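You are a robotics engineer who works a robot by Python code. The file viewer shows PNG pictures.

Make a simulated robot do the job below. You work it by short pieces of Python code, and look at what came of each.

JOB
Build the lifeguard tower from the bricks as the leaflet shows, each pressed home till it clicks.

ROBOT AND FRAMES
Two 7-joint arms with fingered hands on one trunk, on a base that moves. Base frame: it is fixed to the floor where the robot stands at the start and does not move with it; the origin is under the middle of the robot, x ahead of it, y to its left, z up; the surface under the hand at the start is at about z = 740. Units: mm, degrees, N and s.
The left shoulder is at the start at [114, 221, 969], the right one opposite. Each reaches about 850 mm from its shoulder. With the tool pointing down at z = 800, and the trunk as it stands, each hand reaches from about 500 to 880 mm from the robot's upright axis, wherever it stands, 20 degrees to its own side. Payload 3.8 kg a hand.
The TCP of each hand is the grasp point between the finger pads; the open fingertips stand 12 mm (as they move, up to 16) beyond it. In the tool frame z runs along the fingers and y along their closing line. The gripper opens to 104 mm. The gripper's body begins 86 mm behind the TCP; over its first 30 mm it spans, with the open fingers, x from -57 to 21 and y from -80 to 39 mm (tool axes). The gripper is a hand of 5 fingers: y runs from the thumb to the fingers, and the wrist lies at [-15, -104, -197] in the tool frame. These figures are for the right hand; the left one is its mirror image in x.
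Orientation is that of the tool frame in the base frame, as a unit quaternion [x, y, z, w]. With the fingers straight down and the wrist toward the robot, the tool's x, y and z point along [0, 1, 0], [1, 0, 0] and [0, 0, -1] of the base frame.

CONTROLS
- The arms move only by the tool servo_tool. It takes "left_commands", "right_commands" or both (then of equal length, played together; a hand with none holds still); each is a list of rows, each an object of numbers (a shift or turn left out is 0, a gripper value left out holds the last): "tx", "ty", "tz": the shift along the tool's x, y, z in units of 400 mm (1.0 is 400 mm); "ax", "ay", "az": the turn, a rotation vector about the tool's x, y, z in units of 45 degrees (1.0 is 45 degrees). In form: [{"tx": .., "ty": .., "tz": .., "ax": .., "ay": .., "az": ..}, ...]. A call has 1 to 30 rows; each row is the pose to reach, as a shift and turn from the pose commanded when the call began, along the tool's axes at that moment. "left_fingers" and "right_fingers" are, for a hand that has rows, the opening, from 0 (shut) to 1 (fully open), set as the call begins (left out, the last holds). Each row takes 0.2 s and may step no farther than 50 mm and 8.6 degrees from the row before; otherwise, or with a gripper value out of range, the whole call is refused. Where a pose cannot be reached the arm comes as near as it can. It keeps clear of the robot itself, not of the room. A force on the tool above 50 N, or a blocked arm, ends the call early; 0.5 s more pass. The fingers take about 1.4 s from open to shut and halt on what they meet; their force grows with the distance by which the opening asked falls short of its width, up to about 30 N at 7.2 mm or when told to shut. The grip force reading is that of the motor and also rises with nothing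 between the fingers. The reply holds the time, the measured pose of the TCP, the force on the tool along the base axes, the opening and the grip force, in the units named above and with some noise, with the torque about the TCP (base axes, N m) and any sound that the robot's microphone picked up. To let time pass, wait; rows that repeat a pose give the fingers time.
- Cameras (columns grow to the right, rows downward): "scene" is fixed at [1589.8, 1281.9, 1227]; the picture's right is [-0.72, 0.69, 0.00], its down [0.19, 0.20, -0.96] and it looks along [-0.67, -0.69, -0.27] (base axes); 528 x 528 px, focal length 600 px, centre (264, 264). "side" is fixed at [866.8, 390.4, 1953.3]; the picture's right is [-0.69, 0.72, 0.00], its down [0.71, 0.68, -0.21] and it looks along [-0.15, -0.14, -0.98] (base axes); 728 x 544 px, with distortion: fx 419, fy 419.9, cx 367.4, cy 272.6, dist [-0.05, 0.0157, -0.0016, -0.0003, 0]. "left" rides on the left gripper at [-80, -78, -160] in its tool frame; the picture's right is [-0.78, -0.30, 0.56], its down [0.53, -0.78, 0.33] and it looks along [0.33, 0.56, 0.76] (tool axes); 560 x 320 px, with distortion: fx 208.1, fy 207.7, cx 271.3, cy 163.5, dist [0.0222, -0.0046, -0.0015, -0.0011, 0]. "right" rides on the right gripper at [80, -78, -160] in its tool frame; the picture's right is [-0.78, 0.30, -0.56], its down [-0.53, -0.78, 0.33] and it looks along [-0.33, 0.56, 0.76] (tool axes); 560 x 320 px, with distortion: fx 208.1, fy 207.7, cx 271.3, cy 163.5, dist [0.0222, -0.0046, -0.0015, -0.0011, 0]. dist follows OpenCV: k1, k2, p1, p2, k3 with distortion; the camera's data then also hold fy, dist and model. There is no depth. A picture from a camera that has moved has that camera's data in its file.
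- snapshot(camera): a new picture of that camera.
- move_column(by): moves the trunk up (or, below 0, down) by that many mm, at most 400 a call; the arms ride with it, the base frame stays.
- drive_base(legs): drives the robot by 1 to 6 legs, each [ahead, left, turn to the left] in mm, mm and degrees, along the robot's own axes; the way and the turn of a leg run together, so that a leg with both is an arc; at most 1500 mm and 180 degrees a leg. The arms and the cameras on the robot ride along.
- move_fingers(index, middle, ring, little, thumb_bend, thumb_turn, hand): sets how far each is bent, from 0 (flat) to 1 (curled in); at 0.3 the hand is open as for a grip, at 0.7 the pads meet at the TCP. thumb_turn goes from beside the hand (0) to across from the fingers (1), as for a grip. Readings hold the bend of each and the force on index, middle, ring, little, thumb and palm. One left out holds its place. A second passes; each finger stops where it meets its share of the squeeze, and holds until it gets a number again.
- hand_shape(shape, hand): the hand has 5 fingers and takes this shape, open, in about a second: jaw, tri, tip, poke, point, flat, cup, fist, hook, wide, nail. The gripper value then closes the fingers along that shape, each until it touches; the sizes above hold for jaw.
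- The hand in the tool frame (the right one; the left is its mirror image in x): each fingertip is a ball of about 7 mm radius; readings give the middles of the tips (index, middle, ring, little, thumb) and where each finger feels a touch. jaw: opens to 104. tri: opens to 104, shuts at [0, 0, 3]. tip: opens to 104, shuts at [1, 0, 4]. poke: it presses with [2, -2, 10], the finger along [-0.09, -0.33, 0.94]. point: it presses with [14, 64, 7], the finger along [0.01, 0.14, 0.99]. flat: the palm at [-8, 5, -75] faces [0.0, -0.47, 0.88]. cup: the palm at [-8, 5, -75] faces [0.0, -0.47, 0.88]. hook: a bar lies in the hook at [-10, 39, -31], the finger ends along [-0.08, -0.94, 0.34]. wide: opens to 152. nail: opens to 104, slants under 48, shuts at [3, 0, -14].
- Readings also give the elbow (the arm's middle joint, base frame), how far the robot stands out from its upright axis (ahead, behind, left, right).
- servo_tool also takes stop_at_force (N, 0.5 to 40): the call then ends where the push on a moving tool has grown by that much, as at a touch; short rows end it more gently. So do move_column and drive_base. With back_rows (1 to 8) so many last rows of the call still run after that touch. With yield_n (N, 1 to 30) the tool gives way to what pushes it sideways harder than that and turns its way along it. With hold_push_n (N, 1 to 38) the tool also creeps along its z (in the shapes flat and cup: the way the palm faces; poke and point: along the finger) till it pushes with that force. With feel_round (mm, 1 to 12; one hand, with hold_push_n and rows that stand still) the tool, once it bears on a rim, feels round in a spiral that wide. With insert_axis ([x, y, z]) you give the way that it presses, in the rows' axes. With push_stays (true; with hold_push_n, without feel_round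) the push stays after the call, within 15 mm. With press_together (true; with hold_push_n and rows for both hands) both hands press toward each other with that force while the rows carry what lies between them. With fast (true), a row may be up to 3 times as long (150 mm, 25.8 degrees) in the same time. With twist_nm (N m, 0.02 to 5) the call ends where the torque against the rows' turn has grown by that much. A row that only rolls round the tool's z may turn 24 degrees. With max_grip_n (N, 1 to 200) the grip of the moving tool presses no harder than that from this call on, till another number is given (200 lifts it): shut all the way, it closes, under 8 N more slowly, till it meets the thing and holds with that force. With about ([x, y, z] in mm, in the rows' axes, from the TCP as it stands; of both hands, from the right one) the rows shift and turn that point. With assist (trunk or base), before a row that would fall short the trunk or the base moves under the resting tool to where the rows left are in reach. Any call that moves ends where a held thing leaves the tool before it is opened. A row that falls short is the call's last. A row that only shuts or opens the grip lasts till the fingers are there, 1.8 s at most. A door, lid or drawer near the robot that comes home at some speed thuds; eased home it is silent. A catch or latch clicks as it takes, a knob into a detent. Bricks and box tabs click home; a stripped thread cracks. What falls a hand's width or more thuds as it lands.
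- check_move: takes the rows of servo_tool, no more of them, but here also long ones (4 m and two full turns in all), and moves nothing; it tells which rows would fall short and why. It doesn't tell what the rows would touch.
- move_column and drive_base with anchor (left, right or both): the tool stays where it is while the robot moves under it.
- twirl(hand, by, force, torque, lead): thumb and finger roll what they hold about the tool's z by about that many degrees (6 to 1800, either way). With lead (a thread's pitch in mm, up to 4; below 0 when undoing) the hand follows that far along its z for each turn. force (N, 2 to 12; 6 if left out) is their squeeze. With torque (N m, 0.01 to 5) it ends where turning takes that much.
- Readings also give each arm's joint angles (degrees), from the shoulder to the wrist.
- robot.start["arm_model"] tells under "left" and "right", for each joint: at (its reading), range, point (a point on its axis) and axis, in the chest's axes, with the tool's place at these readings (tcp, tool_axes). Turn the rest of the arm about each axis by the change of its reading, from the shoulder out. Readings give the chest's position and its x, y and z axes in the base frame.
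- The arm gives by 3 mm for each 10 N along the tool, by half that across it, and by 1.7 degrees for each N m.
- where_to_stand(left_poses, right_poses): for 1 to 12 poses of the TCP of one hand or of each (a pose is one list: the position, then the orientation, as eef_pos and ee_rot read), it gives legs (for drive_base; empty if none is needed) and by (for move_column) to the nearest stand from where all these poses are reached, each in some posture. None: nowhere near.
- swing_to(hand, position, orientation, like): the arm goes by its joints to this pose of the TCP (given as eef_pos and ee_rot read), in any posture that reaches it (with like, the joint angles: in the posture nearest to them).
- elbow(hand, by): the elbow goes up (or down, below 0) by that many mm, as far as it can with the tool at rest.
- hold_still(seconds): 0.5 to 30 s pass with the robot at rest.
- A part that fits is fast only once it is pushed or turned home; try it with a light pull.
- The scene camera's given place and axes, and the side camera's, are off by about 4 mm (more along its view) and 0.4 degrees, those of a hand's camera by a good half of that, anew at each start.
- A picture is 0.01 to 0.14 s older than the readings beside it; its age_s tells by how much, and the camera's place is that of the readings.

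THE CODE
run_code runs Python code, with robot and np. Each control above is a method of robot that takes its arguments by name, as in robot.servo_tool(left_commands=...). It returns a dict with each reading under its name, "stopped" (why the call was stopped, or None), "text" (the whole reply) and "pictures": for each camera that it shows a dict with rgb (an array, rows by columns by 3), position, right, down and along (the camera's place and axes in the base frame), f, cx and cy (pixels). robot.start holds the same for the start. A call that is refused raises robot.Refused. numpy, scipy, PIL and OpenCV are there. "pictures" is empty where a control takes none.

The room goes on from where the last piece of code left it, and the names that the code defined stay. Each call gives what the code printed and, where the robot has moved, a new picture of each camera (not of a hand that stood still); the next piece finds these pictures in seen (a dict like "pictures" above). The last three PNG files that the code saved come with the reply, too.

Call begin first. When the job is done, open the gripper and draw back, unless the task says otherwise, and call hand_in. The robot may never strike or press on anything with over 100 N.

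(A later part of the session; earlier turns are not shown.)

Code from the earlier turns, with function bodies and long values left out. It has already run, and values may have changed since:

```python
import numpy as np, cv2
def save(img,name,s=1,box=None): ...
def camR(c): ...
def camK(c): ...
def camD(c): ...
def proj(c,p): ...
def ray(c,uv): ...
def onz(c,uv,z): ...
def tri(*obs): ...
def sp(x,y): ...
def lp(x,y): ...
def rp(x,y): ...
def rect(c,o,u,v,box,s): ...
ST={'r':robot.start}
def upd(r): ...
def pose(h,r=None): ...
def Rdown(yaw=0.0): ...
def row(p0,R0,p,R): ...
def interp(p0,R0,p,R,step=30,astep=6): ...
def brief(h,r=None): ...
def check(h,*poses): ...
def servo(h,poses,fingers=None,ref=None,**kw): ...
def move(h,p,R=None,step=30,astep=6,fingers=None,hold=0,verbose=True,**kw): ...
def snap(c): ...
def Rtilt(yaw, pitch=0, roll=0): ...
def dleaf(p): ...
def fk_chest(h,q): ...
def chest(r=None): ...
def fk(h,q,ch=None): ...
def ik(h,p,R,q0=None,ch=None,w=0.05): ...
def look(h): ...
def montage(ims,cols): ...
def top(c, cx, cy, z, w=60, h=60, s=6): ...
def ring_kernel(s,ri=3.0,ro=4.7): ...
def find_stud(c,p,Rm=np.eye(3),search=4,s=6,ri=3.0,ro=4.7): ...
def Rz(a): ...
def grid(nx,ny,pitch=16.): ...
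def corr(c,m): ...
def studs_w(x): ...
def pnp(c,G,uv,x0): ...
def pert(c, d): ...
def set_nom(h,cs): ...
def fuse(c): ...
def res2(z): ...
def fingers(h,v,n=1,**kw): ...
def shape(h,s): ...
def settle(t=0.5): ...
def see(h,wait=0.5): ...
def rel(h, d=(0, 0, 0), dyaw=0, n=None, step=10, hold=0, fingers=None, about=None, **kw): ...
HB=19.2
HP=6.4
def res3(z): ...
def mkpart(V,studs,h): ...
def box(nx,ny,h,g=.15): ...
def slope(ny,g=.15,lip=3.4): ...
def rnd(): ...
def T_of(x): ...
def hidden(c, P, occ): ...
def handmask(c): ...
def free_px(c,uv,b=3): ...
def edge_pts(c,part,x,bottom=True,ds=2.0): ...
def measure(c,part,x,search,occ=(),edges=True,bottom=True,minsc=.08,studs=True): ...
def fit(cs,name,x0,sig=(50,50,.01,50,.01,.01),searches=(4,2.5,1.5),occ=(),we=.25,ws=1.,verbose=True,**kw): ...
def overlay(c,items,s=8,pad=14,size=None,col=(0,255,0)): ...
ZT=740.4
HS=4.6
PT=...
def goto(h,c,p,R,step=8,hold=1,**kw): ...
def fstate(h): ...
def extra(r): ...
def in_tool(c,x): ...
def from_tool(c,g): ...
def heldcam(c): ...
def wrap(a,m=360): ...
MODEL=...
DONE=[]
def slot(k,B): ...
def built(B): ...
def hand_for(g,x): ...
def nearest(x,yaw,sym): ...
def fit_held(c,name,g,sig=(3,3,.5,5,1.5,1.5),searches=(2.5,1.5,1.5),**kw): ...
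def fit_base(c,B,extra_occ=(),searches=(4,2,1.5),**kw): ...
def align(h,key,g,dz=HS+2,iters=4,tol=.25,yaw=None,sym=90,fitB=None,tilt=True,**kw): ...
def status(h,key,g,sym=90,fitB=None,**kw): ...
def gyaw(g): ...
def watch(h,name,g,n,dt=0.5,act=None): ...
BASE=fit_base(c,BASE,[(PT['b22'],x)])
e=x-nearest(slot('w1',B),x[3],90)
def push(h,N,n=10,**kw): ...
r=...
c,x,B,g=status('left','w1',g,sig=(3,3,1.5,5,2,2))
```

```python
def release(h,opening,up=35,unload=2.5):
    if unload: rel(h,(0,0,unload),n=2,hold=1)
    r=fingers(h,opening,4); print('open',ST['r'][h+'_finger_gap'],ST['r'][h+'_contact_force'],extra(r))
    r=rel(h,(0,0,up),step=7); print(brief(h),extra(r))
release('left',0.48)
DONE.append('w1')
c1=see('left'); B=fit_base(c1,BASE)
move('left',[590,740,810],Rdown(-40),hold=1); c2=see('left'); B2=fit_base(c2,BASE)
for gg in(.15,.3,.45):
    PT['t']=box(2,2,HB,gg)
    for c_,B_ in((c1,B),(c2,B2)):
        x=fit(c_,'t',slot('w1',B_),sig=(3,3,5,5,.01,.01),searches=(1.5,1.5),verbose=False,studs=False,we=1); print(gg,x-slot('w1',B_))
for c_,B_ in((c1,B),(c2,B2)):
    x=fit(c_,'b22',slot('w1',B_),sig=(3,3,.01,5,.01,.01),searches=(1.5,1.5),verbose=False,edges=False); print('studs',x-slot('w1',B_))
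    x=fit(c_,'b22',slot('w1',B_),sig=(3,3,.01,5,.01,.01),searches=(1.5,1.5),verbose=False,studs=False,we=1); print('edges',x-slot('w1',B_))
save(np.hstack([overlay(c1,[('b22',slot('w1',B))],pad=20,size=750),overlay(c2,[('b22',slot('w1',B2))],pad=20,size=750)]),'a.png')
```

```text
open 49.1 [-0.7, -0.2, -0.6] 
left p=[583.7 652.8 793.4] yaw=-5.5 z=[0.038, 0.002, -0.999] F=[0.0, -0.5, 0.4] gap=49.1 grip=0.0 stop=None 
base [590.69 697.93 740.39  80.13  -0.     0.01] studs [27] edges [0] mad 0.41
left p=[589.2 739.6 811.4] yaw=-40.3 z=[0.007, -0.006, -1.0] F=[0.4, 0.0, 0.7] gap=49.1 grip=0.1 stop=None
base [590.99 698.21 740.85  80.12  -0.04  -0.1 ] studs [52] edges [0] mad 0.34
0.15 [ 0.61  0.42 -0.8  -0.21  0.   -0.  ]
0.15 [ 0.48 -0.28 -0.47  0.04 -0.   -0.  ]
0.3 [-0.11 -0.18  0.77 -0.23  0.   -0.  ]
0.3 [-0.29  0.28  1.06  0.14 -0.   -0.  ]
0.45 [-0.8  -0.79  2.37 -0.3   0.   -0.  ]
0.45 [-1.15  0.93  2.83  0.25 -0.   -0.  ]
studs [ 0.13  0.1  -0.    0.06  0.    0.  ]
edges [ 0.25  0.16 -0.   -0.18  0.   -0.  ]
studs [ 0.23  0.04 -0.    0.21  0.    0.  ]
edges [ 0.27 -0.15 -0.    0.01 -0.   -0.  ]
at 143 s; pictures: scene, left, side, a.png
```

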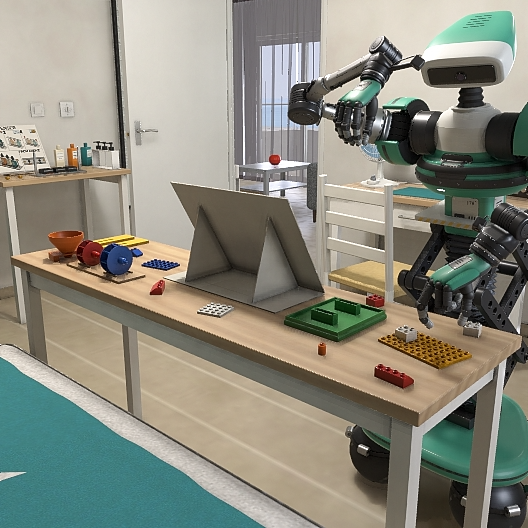

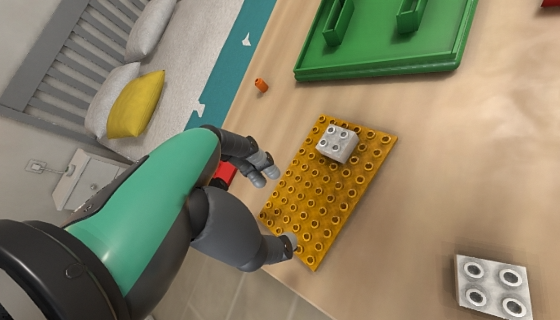

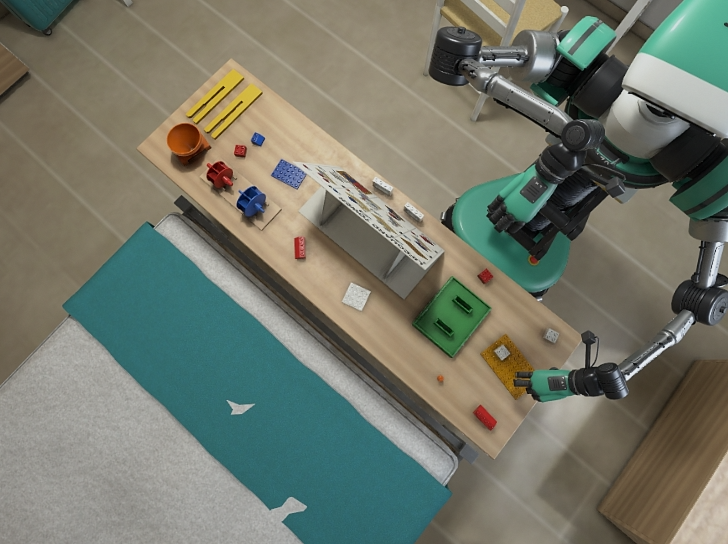

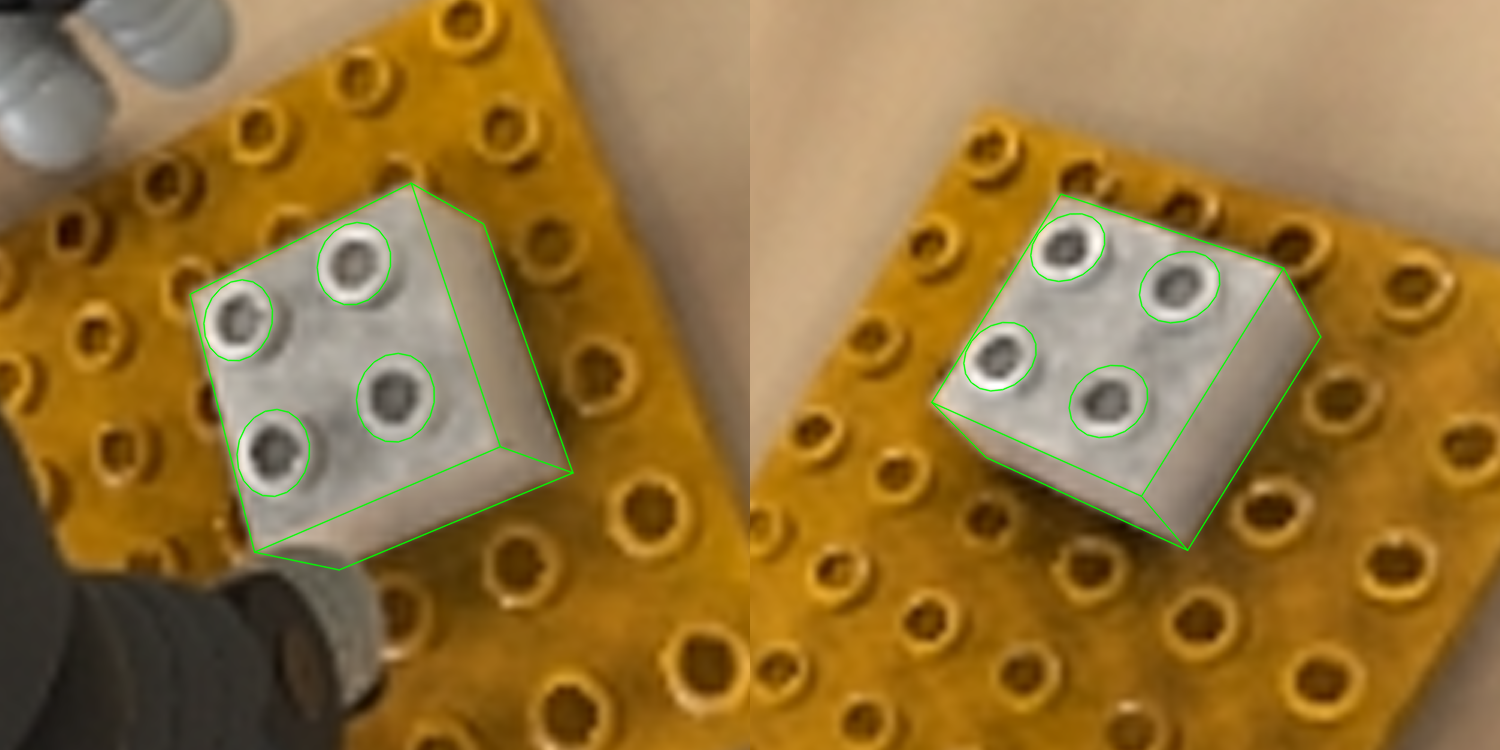

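```python
box.__defaults__=(.22,); slope.__defaults__=(.22,3.4)
PT=dict(base=box(10,6,HP),b22=box(2,2,HB),s22=slope(2),s24=slope(4),p64=box(6,4,HP),p44=box(4,4,HP),win=box(1,4,2*HB),rnd=rnd())
BASE=B2
def coarse(c,name,x0,rng=12,yaws=range(-12,13,4)):
    # grid search on the stud-ring score
    part=PT[name]; s=3; w=rng+np.abs(part['studs'][:,:2]).max()*1.42+8; o=np.r_[x0[:2],x0[2]+part['studs'][0,2]]
    im=rect(c,o,np.array([1.,0,0]),np.array([0,1.,0]),(-w,-w,w,w),s).astype(np.float32)
    sc=cv2.filter2D(np.log(im.max(2)+10),-1,ring_kernel(s,2.9,4.7)); sc=np.minimum(cv2.GaussianBlur(sc,(0,0),1),.25); best=(-9,)
    d=np.arange(-rng,rng+.1,1/s); DX,DY=np.meshgrid(d,d)
    for a in yaws:
        S_=part['studs']@Rz(x0[3]+a).T; t=0
        for q in S_: t=t+cv2.remap(sc,((DX+q[0]+w)*s).astype(np.float32),((DY+q[1]+w)*s).astype(np.float32),cv2.INTER_LINEAR)
        i=np.unravel_index(t.argmax(),t.shape)
        if t[i]>best[0]: best=(t[i],np.r_[x0[0]+DX[i],x0[1]+DY[i],x0[2],x0[3]+a,0,0])
    return best[1]
def locate(c,name,x0,**kw): return fit(c,name,coarse(c,name,np.array(x0,float),**kw),searches=(2.5,1.5,1.5))
def grasp(h,name,x,hyaw,zt,off=(0,0),N=12,lift=40,hover=30):
    # hyaw: hand yaw minus part yaw; off: TCP offset in the part's frame; zt: TCP over the part's bottom
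    def tgt(x,dz): return np.r_[x[:2],x[2]+zt+dz]+Rz(x[3])@np.r_[off,0],Rdown(x[3]+hyaw)
    move(h,*tgt(x,hover),step=20,hold=1,verbose=False,stop_at_force=6)
    c=see(h); x=fit(c,name,x); r=goto(h,c,*tgt(x,0),step=5,stop_at_force=4)
    if r['stopped']: print('STOP',r['stopped']); return None
    c=see(h); x=fit(heldcam(c),name,x); p,R=tgt(x,0)
    if np.linalg.norm(p-c['tcp'][0])>.9: goto(h,c,p,R,stop_at_force=4); c=see(h); x=fit(heldcam(c),name,x)
    print('before',in_tool(c,x)[0])
    r=fingers(h,0.0,3,max_grip_n=N); settle(1.0); print(fstate(h),extra(r))
    c=see(h); x=fit(heldcam(c),name,x,sig=(50,50,.2,50,2,2)); g=in_tool(c,x); print('gripped',g[0]); o1=overlay(c,[(name,x)],pad=25,size=700)
    if not lift: save(o1,'a.png'); return g
    r=rel(h,(0,0,lift),step=6); print(extra(r))
    c=see(h); x=fit_held(c,name,g,sig=(3,3,.2,5,2,2)); g=in_tool(c,x); print('lifted',g[0],fstate(h))
    save(np.hstack([o1,overlay(c,[(name,x)],pad=25,size=700)]),'a.png'); return g
w2=locate(c2,'b22',[446,727,ZT,15])
fingers('left',0.5)
move('left',np.r_[w2[:2],815],Rdown(w2[3]))
g=grasp('left','b22',w2,0,17.5)
```

```text
b22 [446.   725.96 740.4   16.    -0.     0.  ] studs [4] edges [73] mad 0.31
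left p=[445.8 726.7 816.3] yaw=16.0 z=[0.0, 0.007, -1.0] F=[0.9, 0.1, -0.3] gap=50.6 grip=0.0 stop=None
b22 [446.85 726.8  740.4   15.59   0.     0.  ] studs [4] edges [78] mad 0.19
b22 [446.83 727.22 740.4   15.58   0.    -0.  ] studs [4] edges [87] mad 0.2
b22 [446.86 726.39 740.4   15.86   0.    -0.  ] studs [4] edges [89] mad 0.22
before [-1.43 -0.29 15.62]
gap 25.2 grip 11.5 ff [8.3, 4.4, 0.0, 0.0, 12.6, 0.1] tips [[-8.5, 18.0, 3.7], [9.3, 20.1, 2.2], [26.0, -5.4, -65.4], [38.1, -5.6, -70.2], [1.0, -22.8, 2.5]] touch [[-8.4, 13.0, 4.1], [9.0, 14.3, 2.7], None, None, [0.9, -18.6, 3.3]] F [0.5, 0.3, 0.1] M [-0.02, -0.01, 0.01] 
b22 [445.46 727.11 740.41  12.73   1.03   0.44] studs [4] edges [63] mad 0.15
gripped [-0.34 -1.51 15.62]

b22 [445.69 726.26 779.86  14.27   1.43  -0.42] studs [4] edges [66] mad 0.15
lifted [-0.89 -1.67 15.59] gap 23.7 grip 11.9 ff [8.2, 4.2, 0.0, 0.0, 12.4, 0.1] tips [[-8.5, 18.0, 3.7], [9.3, 20.1, 2.2], [26.0, -5.4, -65.4], [38.1, -5.6, -70.2], [0.0, -23.1, 2.9]] touch [[-7.5, 12.7, 3.9], [8.5, 13.4, 3.1], None, None, [-0.4, -18.1, 3.4]] F [0.1, -0.1, -0.1] M [0.01, 0.01, -0.01]
at 157 s; pictures: scene, left, side, a.png
```

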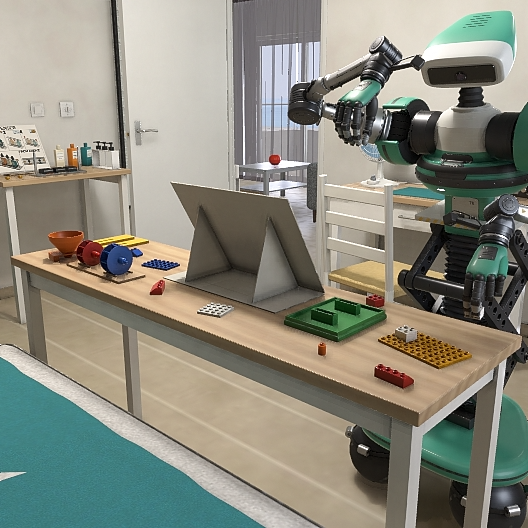

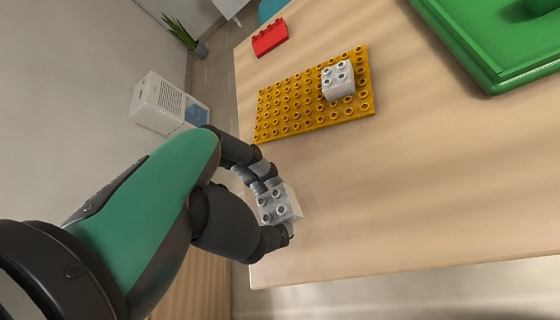

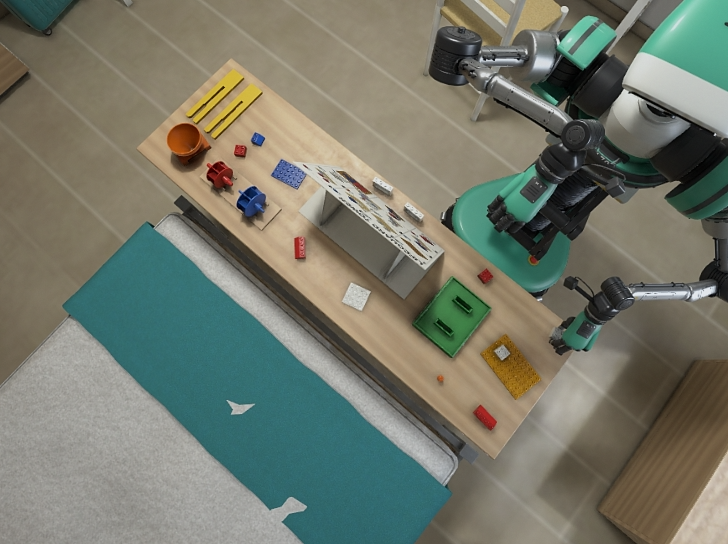

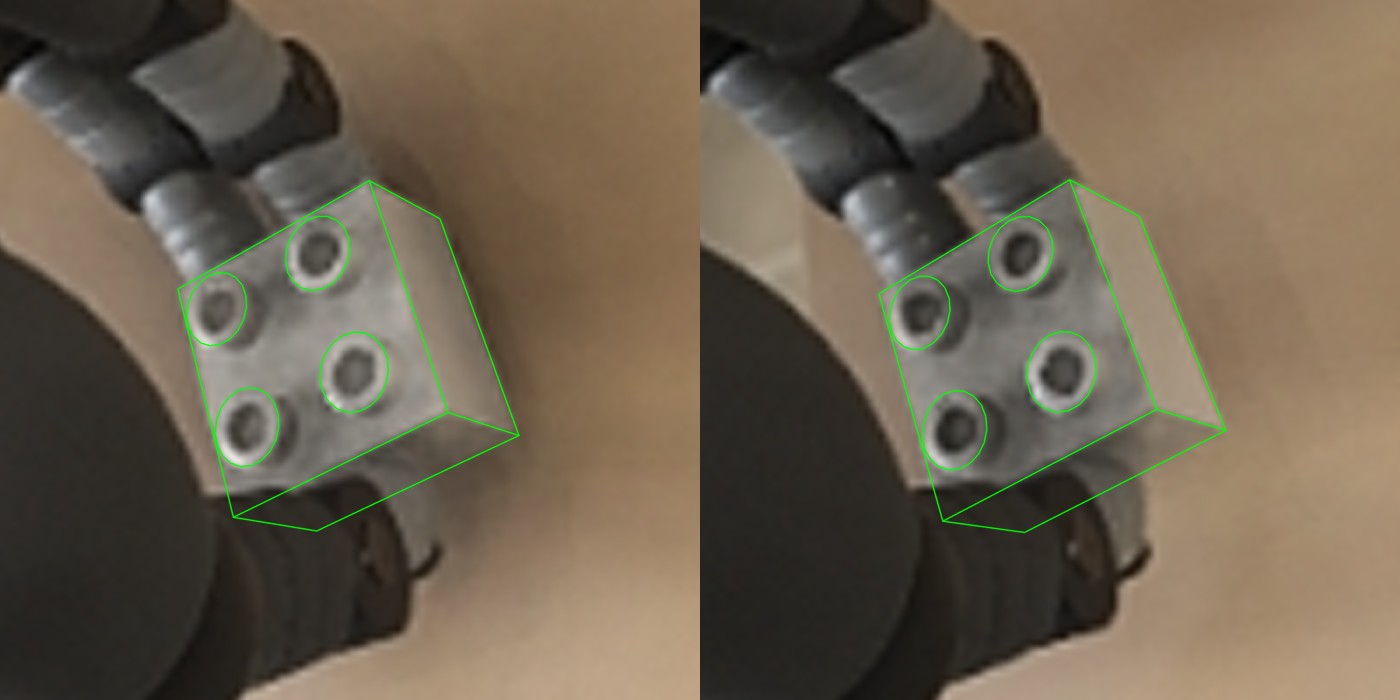

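```python
def approach(h,key,g,hy,dz=45,sym=90):
    # hy: wanted hand yaw (roughly)
    part_yaw=hy+np.degrees(np.arctan2((Rdown(0)@g[1])[1,0],(Rdown(0)@g[1])[0,0]))
    tg=nearest(slot(key,BASE),part_yaw,sym); tg[4:]=0; p,R=hand_for(g,tg+[0,0,dz,0,0,0]); return move(h,p,R,step=20,hold=1,stop_at_force=8)
def touch_down(h,key,g,c,x,B,sym=90,F=4,**kw):
    e=x-nearest(slot(key,B),x[3],sym); e[3]=wrap(e[3])
    if np.hypot(*e[:2])>.8 or abs(e[3])>2: print('NOT ALIGNED'); return None
    r=rel(h,(0,0,-(e[2]+2)),step=.6,stop_at_force=F); print(brief(h)[:110],extra(r)[:60])
    return status(h,key,g,sym=sym,**kw)
HSIG=dict(sig=(3,3,.15,5,1.5,1.5))
rel('left',(0,0,15))
approach('left','w2',g,-10)
c,x,B,g=align('left','w2',g,tol=.4,**HSIG); BASE=B
o=touch_down('left','w2',g,c,x,B,**HSIG)
if o: c,x,B,g=o
save(overlay(c,[('b22',x)],pad=40,size=900),'a.png')
```

```text
left p=[594.7 716.4 808.4] yaw=-8.9 z=[-0.016, -0.011, -1.0] F=[0.2, 0.3, 0.0] gap=24.1 grip=11.7 stop=None
err [-0.72  1.92 46.64 -0.46  0.2   1.41] in tool [-0.58 -1.34 15.59] B [591.11 698.25 740.69  79.98]
err [ 0.05  0.08  6.53  0.16 -0.14 -0.21] in tool [-0.56 -1.38 15.6 ] B [591.49 698.55 741.15  80.05]
left p=[595.6 714.1 764.7] yaw=-8.3 z=[0.015, -0.014, -1.0] F=[0.5, 0.5, 1.8] gap=24.2 grip=12.4 stop=stopped  stopped in row 11 (left hand): the force on the tool changed
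err [ 0.41  0.36  2.8   0.19  0.08 -0.51] in tool [-0.43 -1.24 15.58] B [591.16 698.08 740.38  80.03] tcp [595.42 714.68 765.17] F [0.0, -0.8, 1.3]
at 171 s; pictures: scene, left, side, a.png
```

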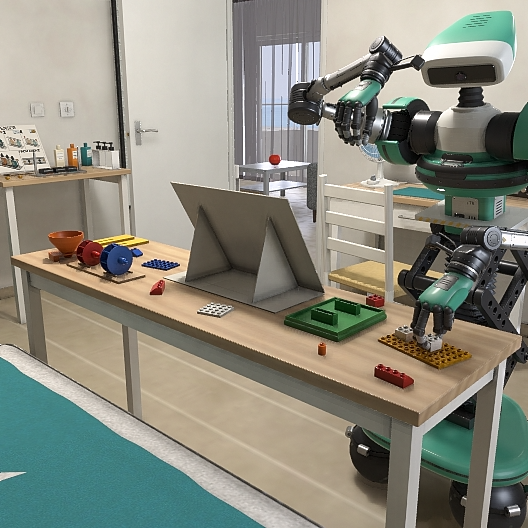

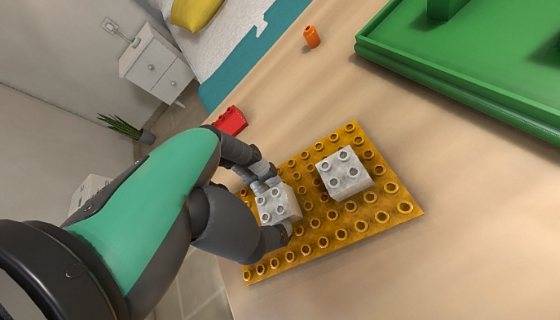

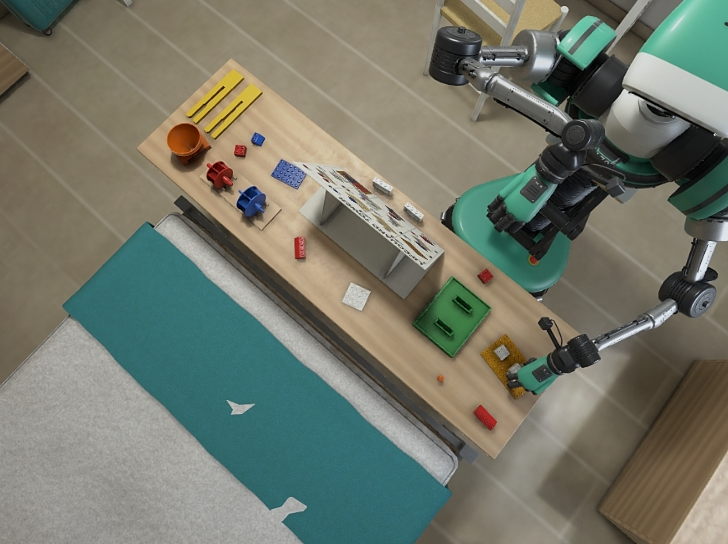

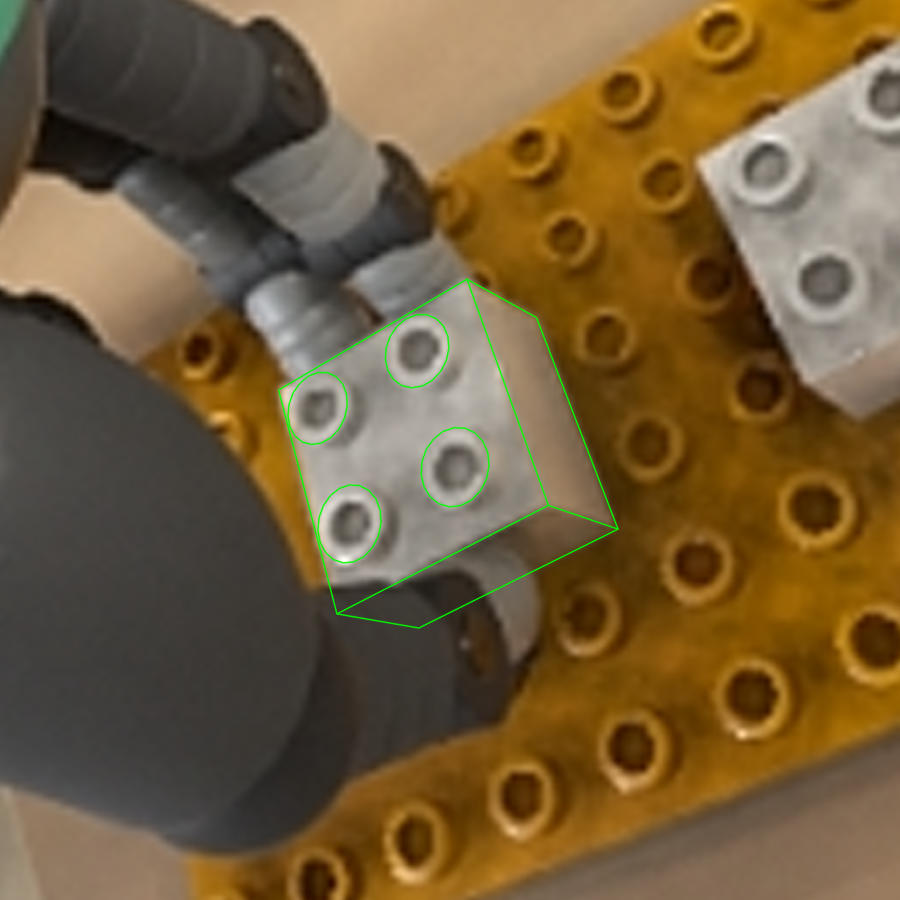

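```python
r=push('left',13)
print(fstate('left'))
c,x,B,g=status('left','w2',g,sig=(3,3,1.,5,2,2))
def verify(h,key,c=None,show=True,fitB=None,**kw):
    c=c or see(h); B=(fitB or fit_base)(c,BASE,verbose=False); name=MODEL[key][0]; t=slot(key,B)
    occ=[(PT[MODEL[k][0]],slot(k,B)) for k in DONE if k!=key]
    x=fit(c,name,t,sig=(3,3,.01,5,.01,.01),searches=(2.5,1.5),verbose=False,occ=occ,**kw); print(key,'lateral (height taken as home)',x-t)
    x=fit(c,name,t,sig=(.01,.01,5,.01,3,3),searches=(2.5,1.5),verbose=False,occ=occ,**kw); print(key,'height/tilt (place taken as right)',x-t)
    if show: save(overlay(c,[(name,t)],pad=30,size=900),'a.png')
    return c,B
if 'click' in r['text']:
    release('left',0.48); DONE.append('w2'); c,BASE=verify('left','w2')
```

```text
push 13 left p=[595.5 714.5 762.6] yaw=-8.4 z=[0.016, -0.018, -1.0] F=[-1.1, 0.4, 10.8] gap=24.6 grip=12.5 stop=None | 
gap 24.6 grip 12.5 ff [8.2, 5.3, 0.0, 0.0, 16.7, 0.0] tips [[-8.1, 18.1, 3.7], [8.4, 19.1, 2.5], [26.0, -5.4, -65.4], [38.1, -5.6, -70.2], [0.1, -23.2, 2.8]] touch [[-7.6, 13.4, 4.1], [9.1, 14.3, 3.0], None, None, [0.8, -19.7, 4.3]] F [-1.1, 0.4, 10.8] M [0.0, 0.09, 0.0]
err [ 0.56  0.46  1.06  0.35 -0.92 -0.5 ] in tool [-0.45 -1.32 14.87] B [591.45 697.79 739.97  79.92] tcp [595.94 714.54 762.28] F [-0.8, -0.4, 11.1]
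at 174 s; pictures: scene, side
```

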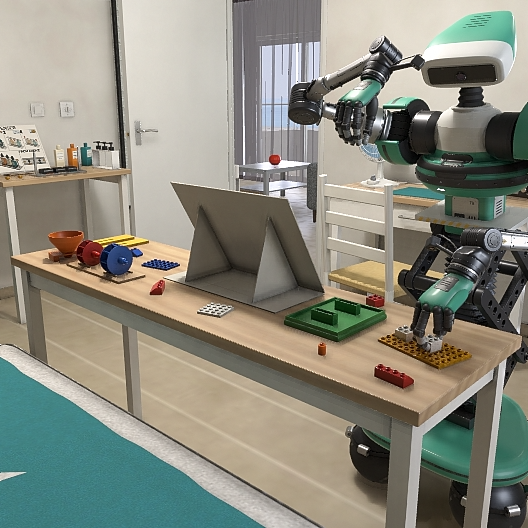

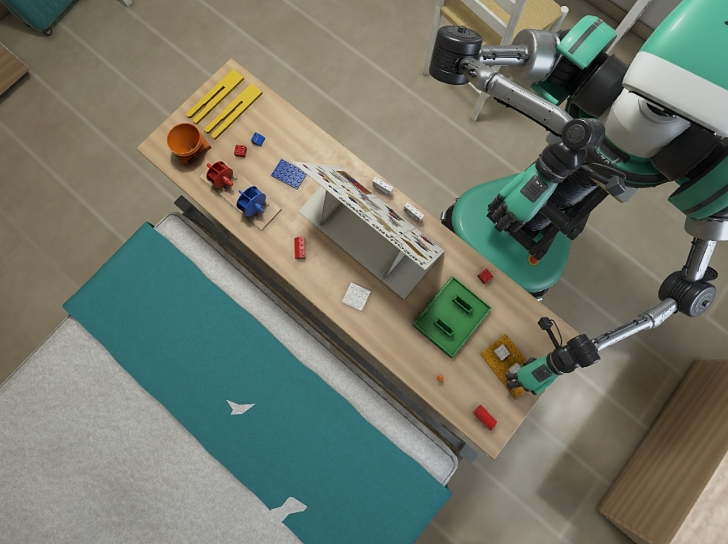

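```python
r=push('left',18)
print(fstate('left'))
c,x,B,g=status('left','w2',g,sig=(3,3,1.,5,2,2))
if 'click' in r['text']:
    release('left',0.48); DONE.append('w2'); c,BASE=verify('left','w2')
```

```text
push 18 left p=[595.6 714.2 762.4] yaw=-8.3 z=[0.017, -0.017, -1.0] F=[-2.7, 0.5, 17.6] gap=25.2 grip=12.2 stop=None | 
gap 25.2 grip 12.2 ff [8.3, 5.0, 0.1, 0.1, 22.3, 0.0] tips [[-8.1, 18.1, 3.7], [8.4, 19.1, 2.5], [26.0, -5.4, -65.4], [38.1, -5.6, -70.2], [0.1, -23.2, 2.8]] touch [[-8.3, 13.6, 5.5], [8.7, 14.2, 3.4], None, None, [2.7, -19.9, 6.6]] F [-2.7, 0.5, 17.6] M [0.06, 0.22, 0.01]
err [ 0.55  0.41  1.    0.16 -1.03 -0.47] in tool [-0.3  -1.41 14.74] B [591.46 697.71 739.97  79.97] tcp [595.99 714.24 762.09] F [-2.7, 1.0, 18.1]
at 177 s; pictures: scene, side
```

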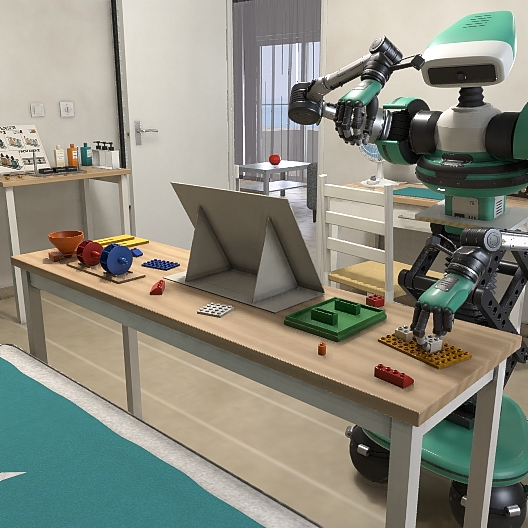

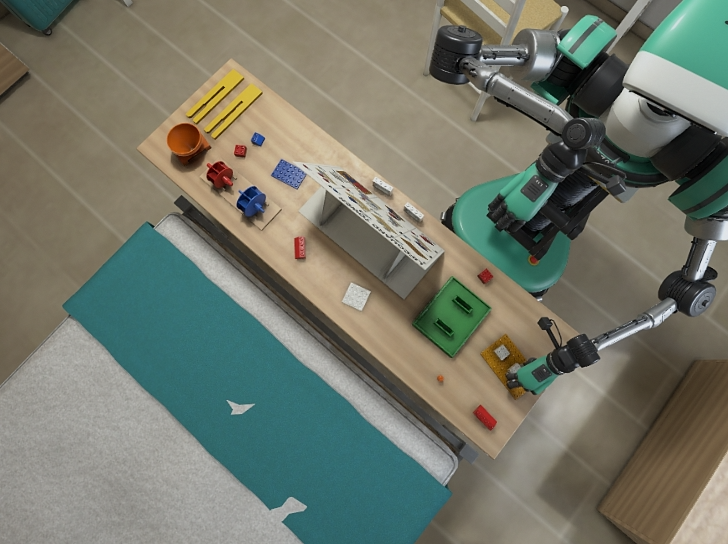

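```python
release('left',0.48,up=50,unload=4)
c,B=verify('left','w2')
r=shape('left','poke'); print(fstate('left'))
c=see('left'); DONE.append('w2'); BASE=fit_base(c,BASE)
save(c['rgb'],'b.png',3)
```

```text
open 50.7 [0.4, 0.0, 0.8] 
left p=[596.5 714.6 805.4] yaw=-8.3 z=[0.014, -0.017, -1.0] F=[0.4, 0.0, -0.3] gap=50.7 grip=0.0 stop=None 
w2 lateral (height taken as home) [ 0.73  0.98  0.    0.21 -0.   -0.  ]
w2 height/tilt (place taken as right) [ 0.    0.    1.91  0.   -1.07 -0.24]
gap 0.0 grip 0.1 ff [0.1, 0.0, 0.0, 0.1, 0.0, 0.0] tips [[-1.5, 7.4, 5.2], [9.0, -4.2, -45.3], [25.1, -5.6, -51.3], [39.4, -7.7, -54.4], [-11.0, 1.4, -39.1]] touch None F [0.3, 0.6, -0.3] M [-0.02, -0.01, 0.02]
base [591.4  698.53 741.27  80.11  -0.06  -0.04] studs [41] edges [0] mad 0.35
at 184 s; pictures: scene, left, side, a.png, b.png
```

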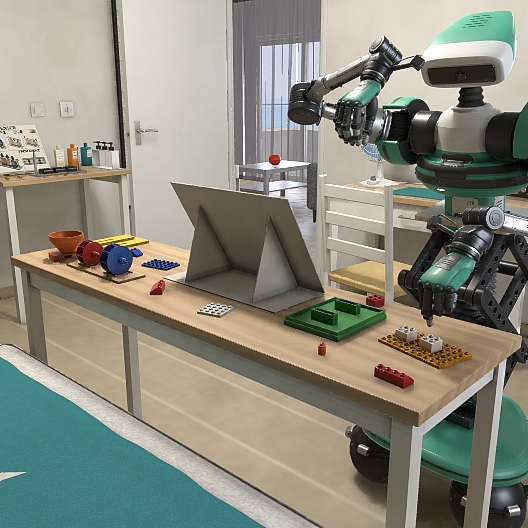

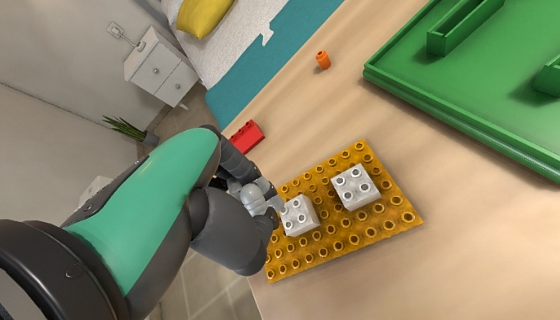

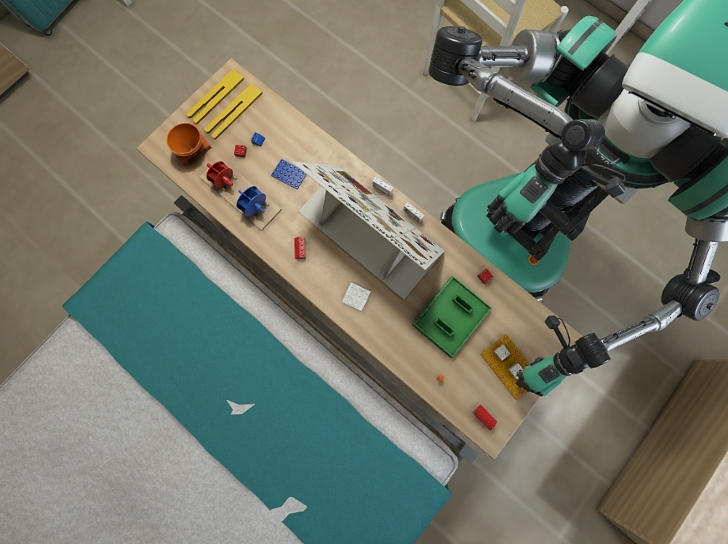

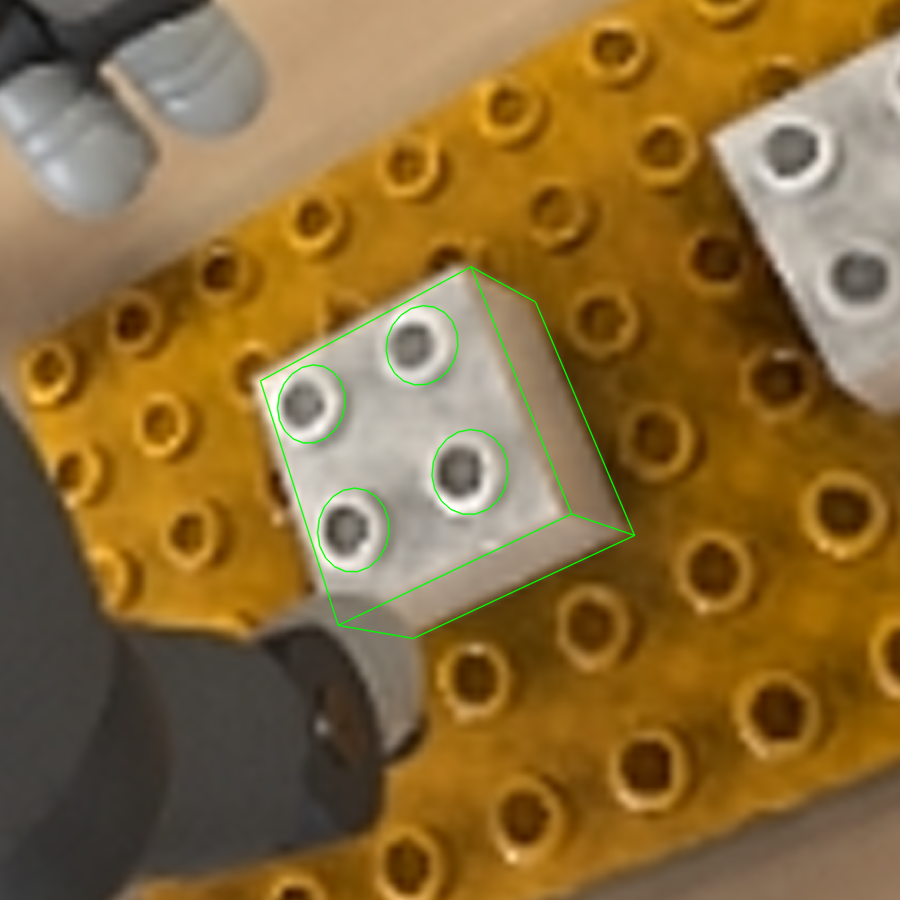

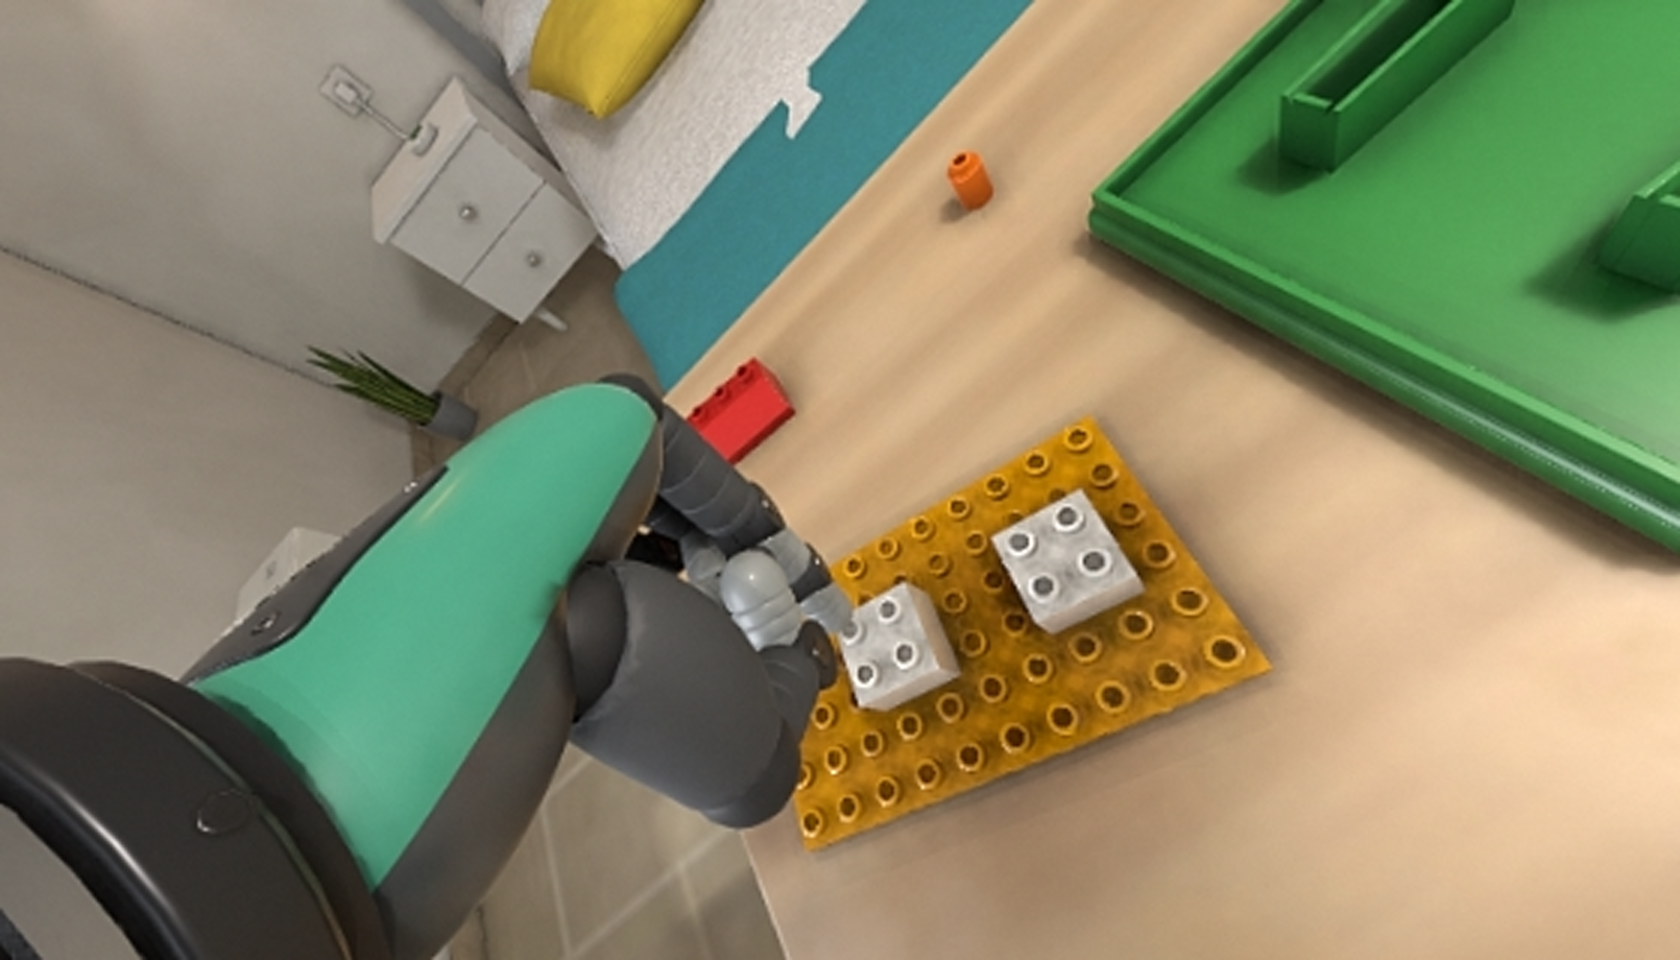

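```python
def poke(h,P,N=16,yaw=None,n=10,up=25,R=None):
    # P: point on the top surface (base frame) to press on
    c=see(h); tip=np.array(ST['r'][h+'_fingertips'][0]); R=Rdown(yaw) if yaw is not None else (c['tcp'][1] if R is None else R)
    p=np.array(P)+[0,0,7+HS+5]-R@tip
    r=goto(h,c,p,R,step=8,stop_at_force=4)
    if r['stopped']: print('STOP',r['stopped']); return r
    r=rel(h,(0,0,-13),step=1,stop_at_force=3); print('touch',brief(h)[:40],'tip z',(pose(h)[0]+pose(h)[1]@tip-P),extra(r)[:40])
    r=push(h,N,n); print(fstate(h)); print('tip',(pose(h)[0]+pose(h)[1]@np.array(ST['r'][h+'_fingertips'][0])-P))
    if up: rel(h,(0,0,up),step=5)
    return r
settle(1); print(fstate('left'))
t=slot('w2',BASE); t[2]=ZT+HP
r=poke('left',t[:3]+[0,0,HB],16,yaw=-10,up=40)
c,BASE=verify('left','w2')
```

```text
gap 0.0 grip 0.1 ff [0.0, 0.0, 0.1, 0.0, 0.0, 0.0] tips [[-1.6, 1.2, 3.0], [9.3, -3.6, -47.1], [25.5, -7.0, -55.8], [36.7, -9.4, -62.1], [-5.5, -3.3, -40.8]] touch None F [0.5, 0.4, 0.5] M [0.02, 0.0, 0.01]
touch left p=[592.1 715.9 777.3] yaw=-9.8 z=[- tip z [-1.14 -0.19  8.31] stopped in row 11 (left hand): the force
push 16 left p=[592.  714.9 776.5] yaw=-9.8 z=[0.012, -0.011, -1.0] F=[-1.0, 0.6, 16.0] gap=0.0 grip=0.0 stop=None | 
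gap 0.0 grip 0.0 ff [16.4, 0.0, 0.1, 0.1, 0.0, 0.1] tips [[-2.1, -0.1, 2.5], [9.3, -3.6, -47.1], [25.5, -7.0, -55.8], [36.7, -9.4, -62.1], [-5.5, -3.3, -40.8]] touch [[-4.8, 2.8, 11.4], None, None, None, None] F [-1.0, 0.6, 16.0] M [-0.1, -0.07, 0.0]
tip [-2.57 -1.48  8.02]
w2 lateral (height taken as home) [ 0.14 -0.45 -0.   -0.27  0.   -0.  ]
w2 height/tilt (place taken as right) [ 0.   -0.    0.9   0.    2.22 -0.63]
at 195 s; pictures: scene, side, a.png
```

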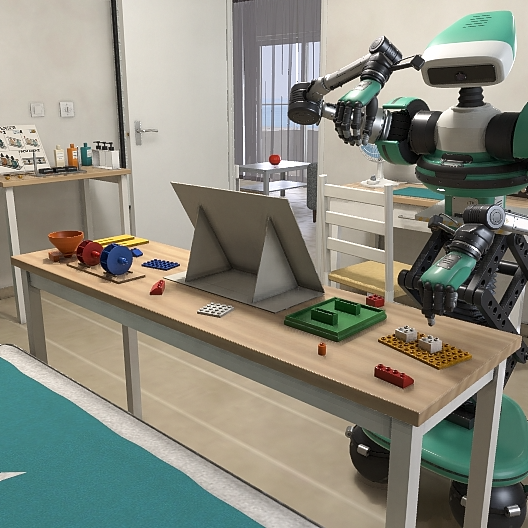

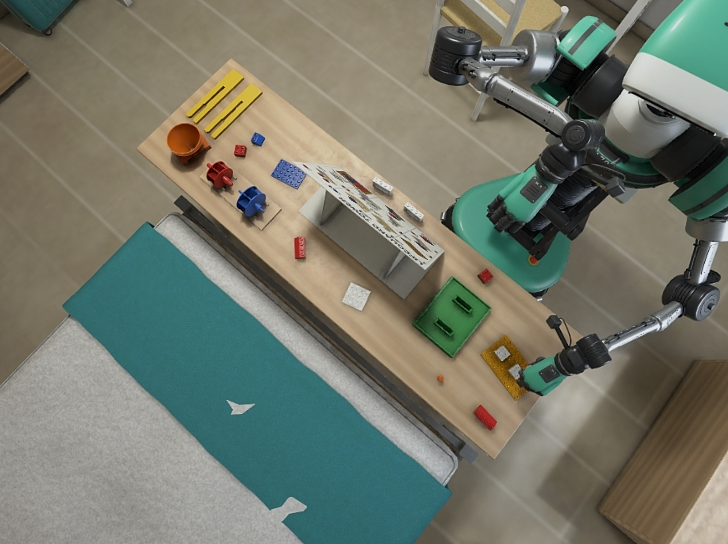

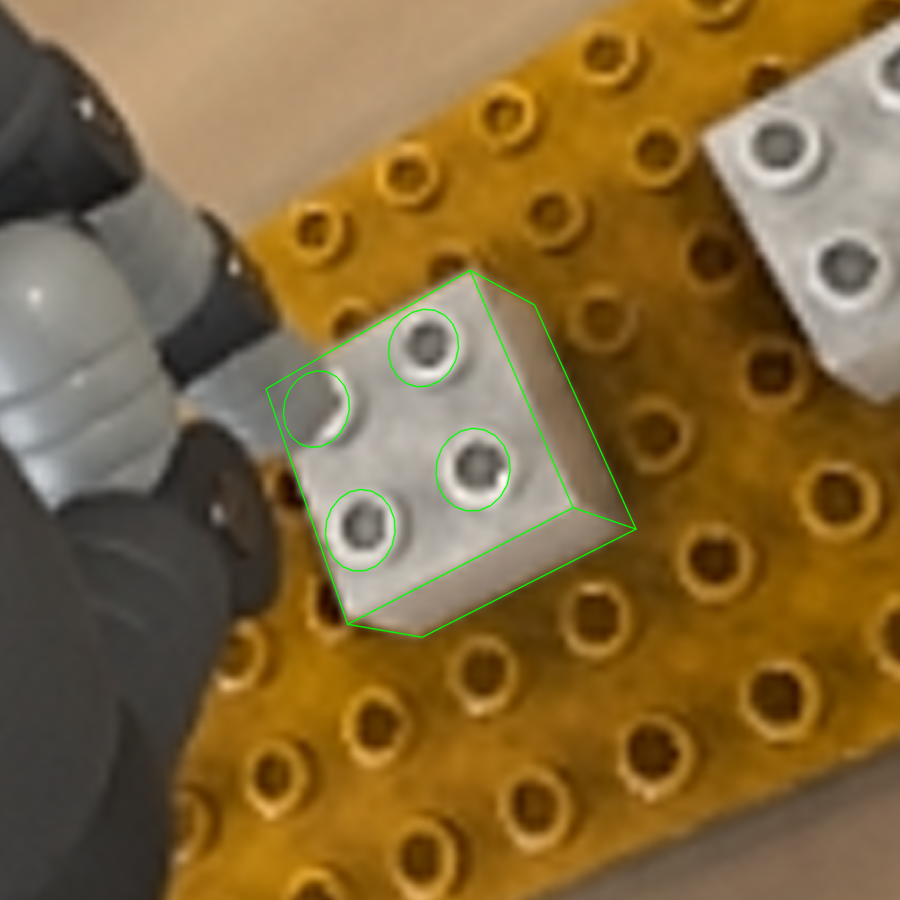

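```python
def poke(h,P,N=16,yaw=None,n=10,up=25,R=None):
    c=see(h); sx=1 if h=='left' else -1
    tip=np.array(ST['r'][h+'_fingertips'][0])+[-2.8*sx,2.2,8.6]; R=Rdown(yaw) if yaw is not None else (c['tcp'][1] if R is None else R)
    p=np.array(P)+[0,0,HS+5]-R@tip
    r=goto(h,c,p,R,step=8,stop_at_force=4)
    if r['stopped']: print('STOP',r['stopped']); return r
    r=rel(h,(0,0,-14),step=1,stop_at_force=3); print('touch: nail rel',(pose(h)[0]+pose(h)[1]@tip-P),extra(r)[:40],'CLICK' if 'click' in r['text'] else '')
    r=push(h,N,n); tc=ST['r'].get(h+'_touch'); print('touch',tc and tc[0], tc and tc[0] and (pose(h)[0]+pose(h)[1]@np.array(tc[0])-P))
    if up: r2=rel(h,(0,0,up),step=5); print(extra(r2))
    return r
t=slot('w2',BASE); t[2]=ZT+HP
r=poke('left',t[:3]+Rz(t[3])@np.array([3,0,HB]),20,yaw=-10,up=55)
c,BASE=verify('left','w2')
```

```text
touch: nail rel [ 0.27 -0.86  1.66] stopped in row 12 (left hand): the force 
push 20 left p=[595.4 722.9 775.9] yaw=-10.1 z=[0.013, 0.0, -1.0] F=[2.3, 1.0, 19.9] gap=0.0 grip=0.1 stop=None | heard: click
touch [-3.1, -0.9, 8.5] [-1.95  1.81  1.38]

w2 lateral (height taken as home) [ 0.07 -0.09 -0.    0.02  0.   -0.  ]
w2 height/tilt (place taken as right) [ 0.   -0.    0.12  0.    0.34 -0.  ]
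at 205 s; pictures: scene, left, side, a.png
```

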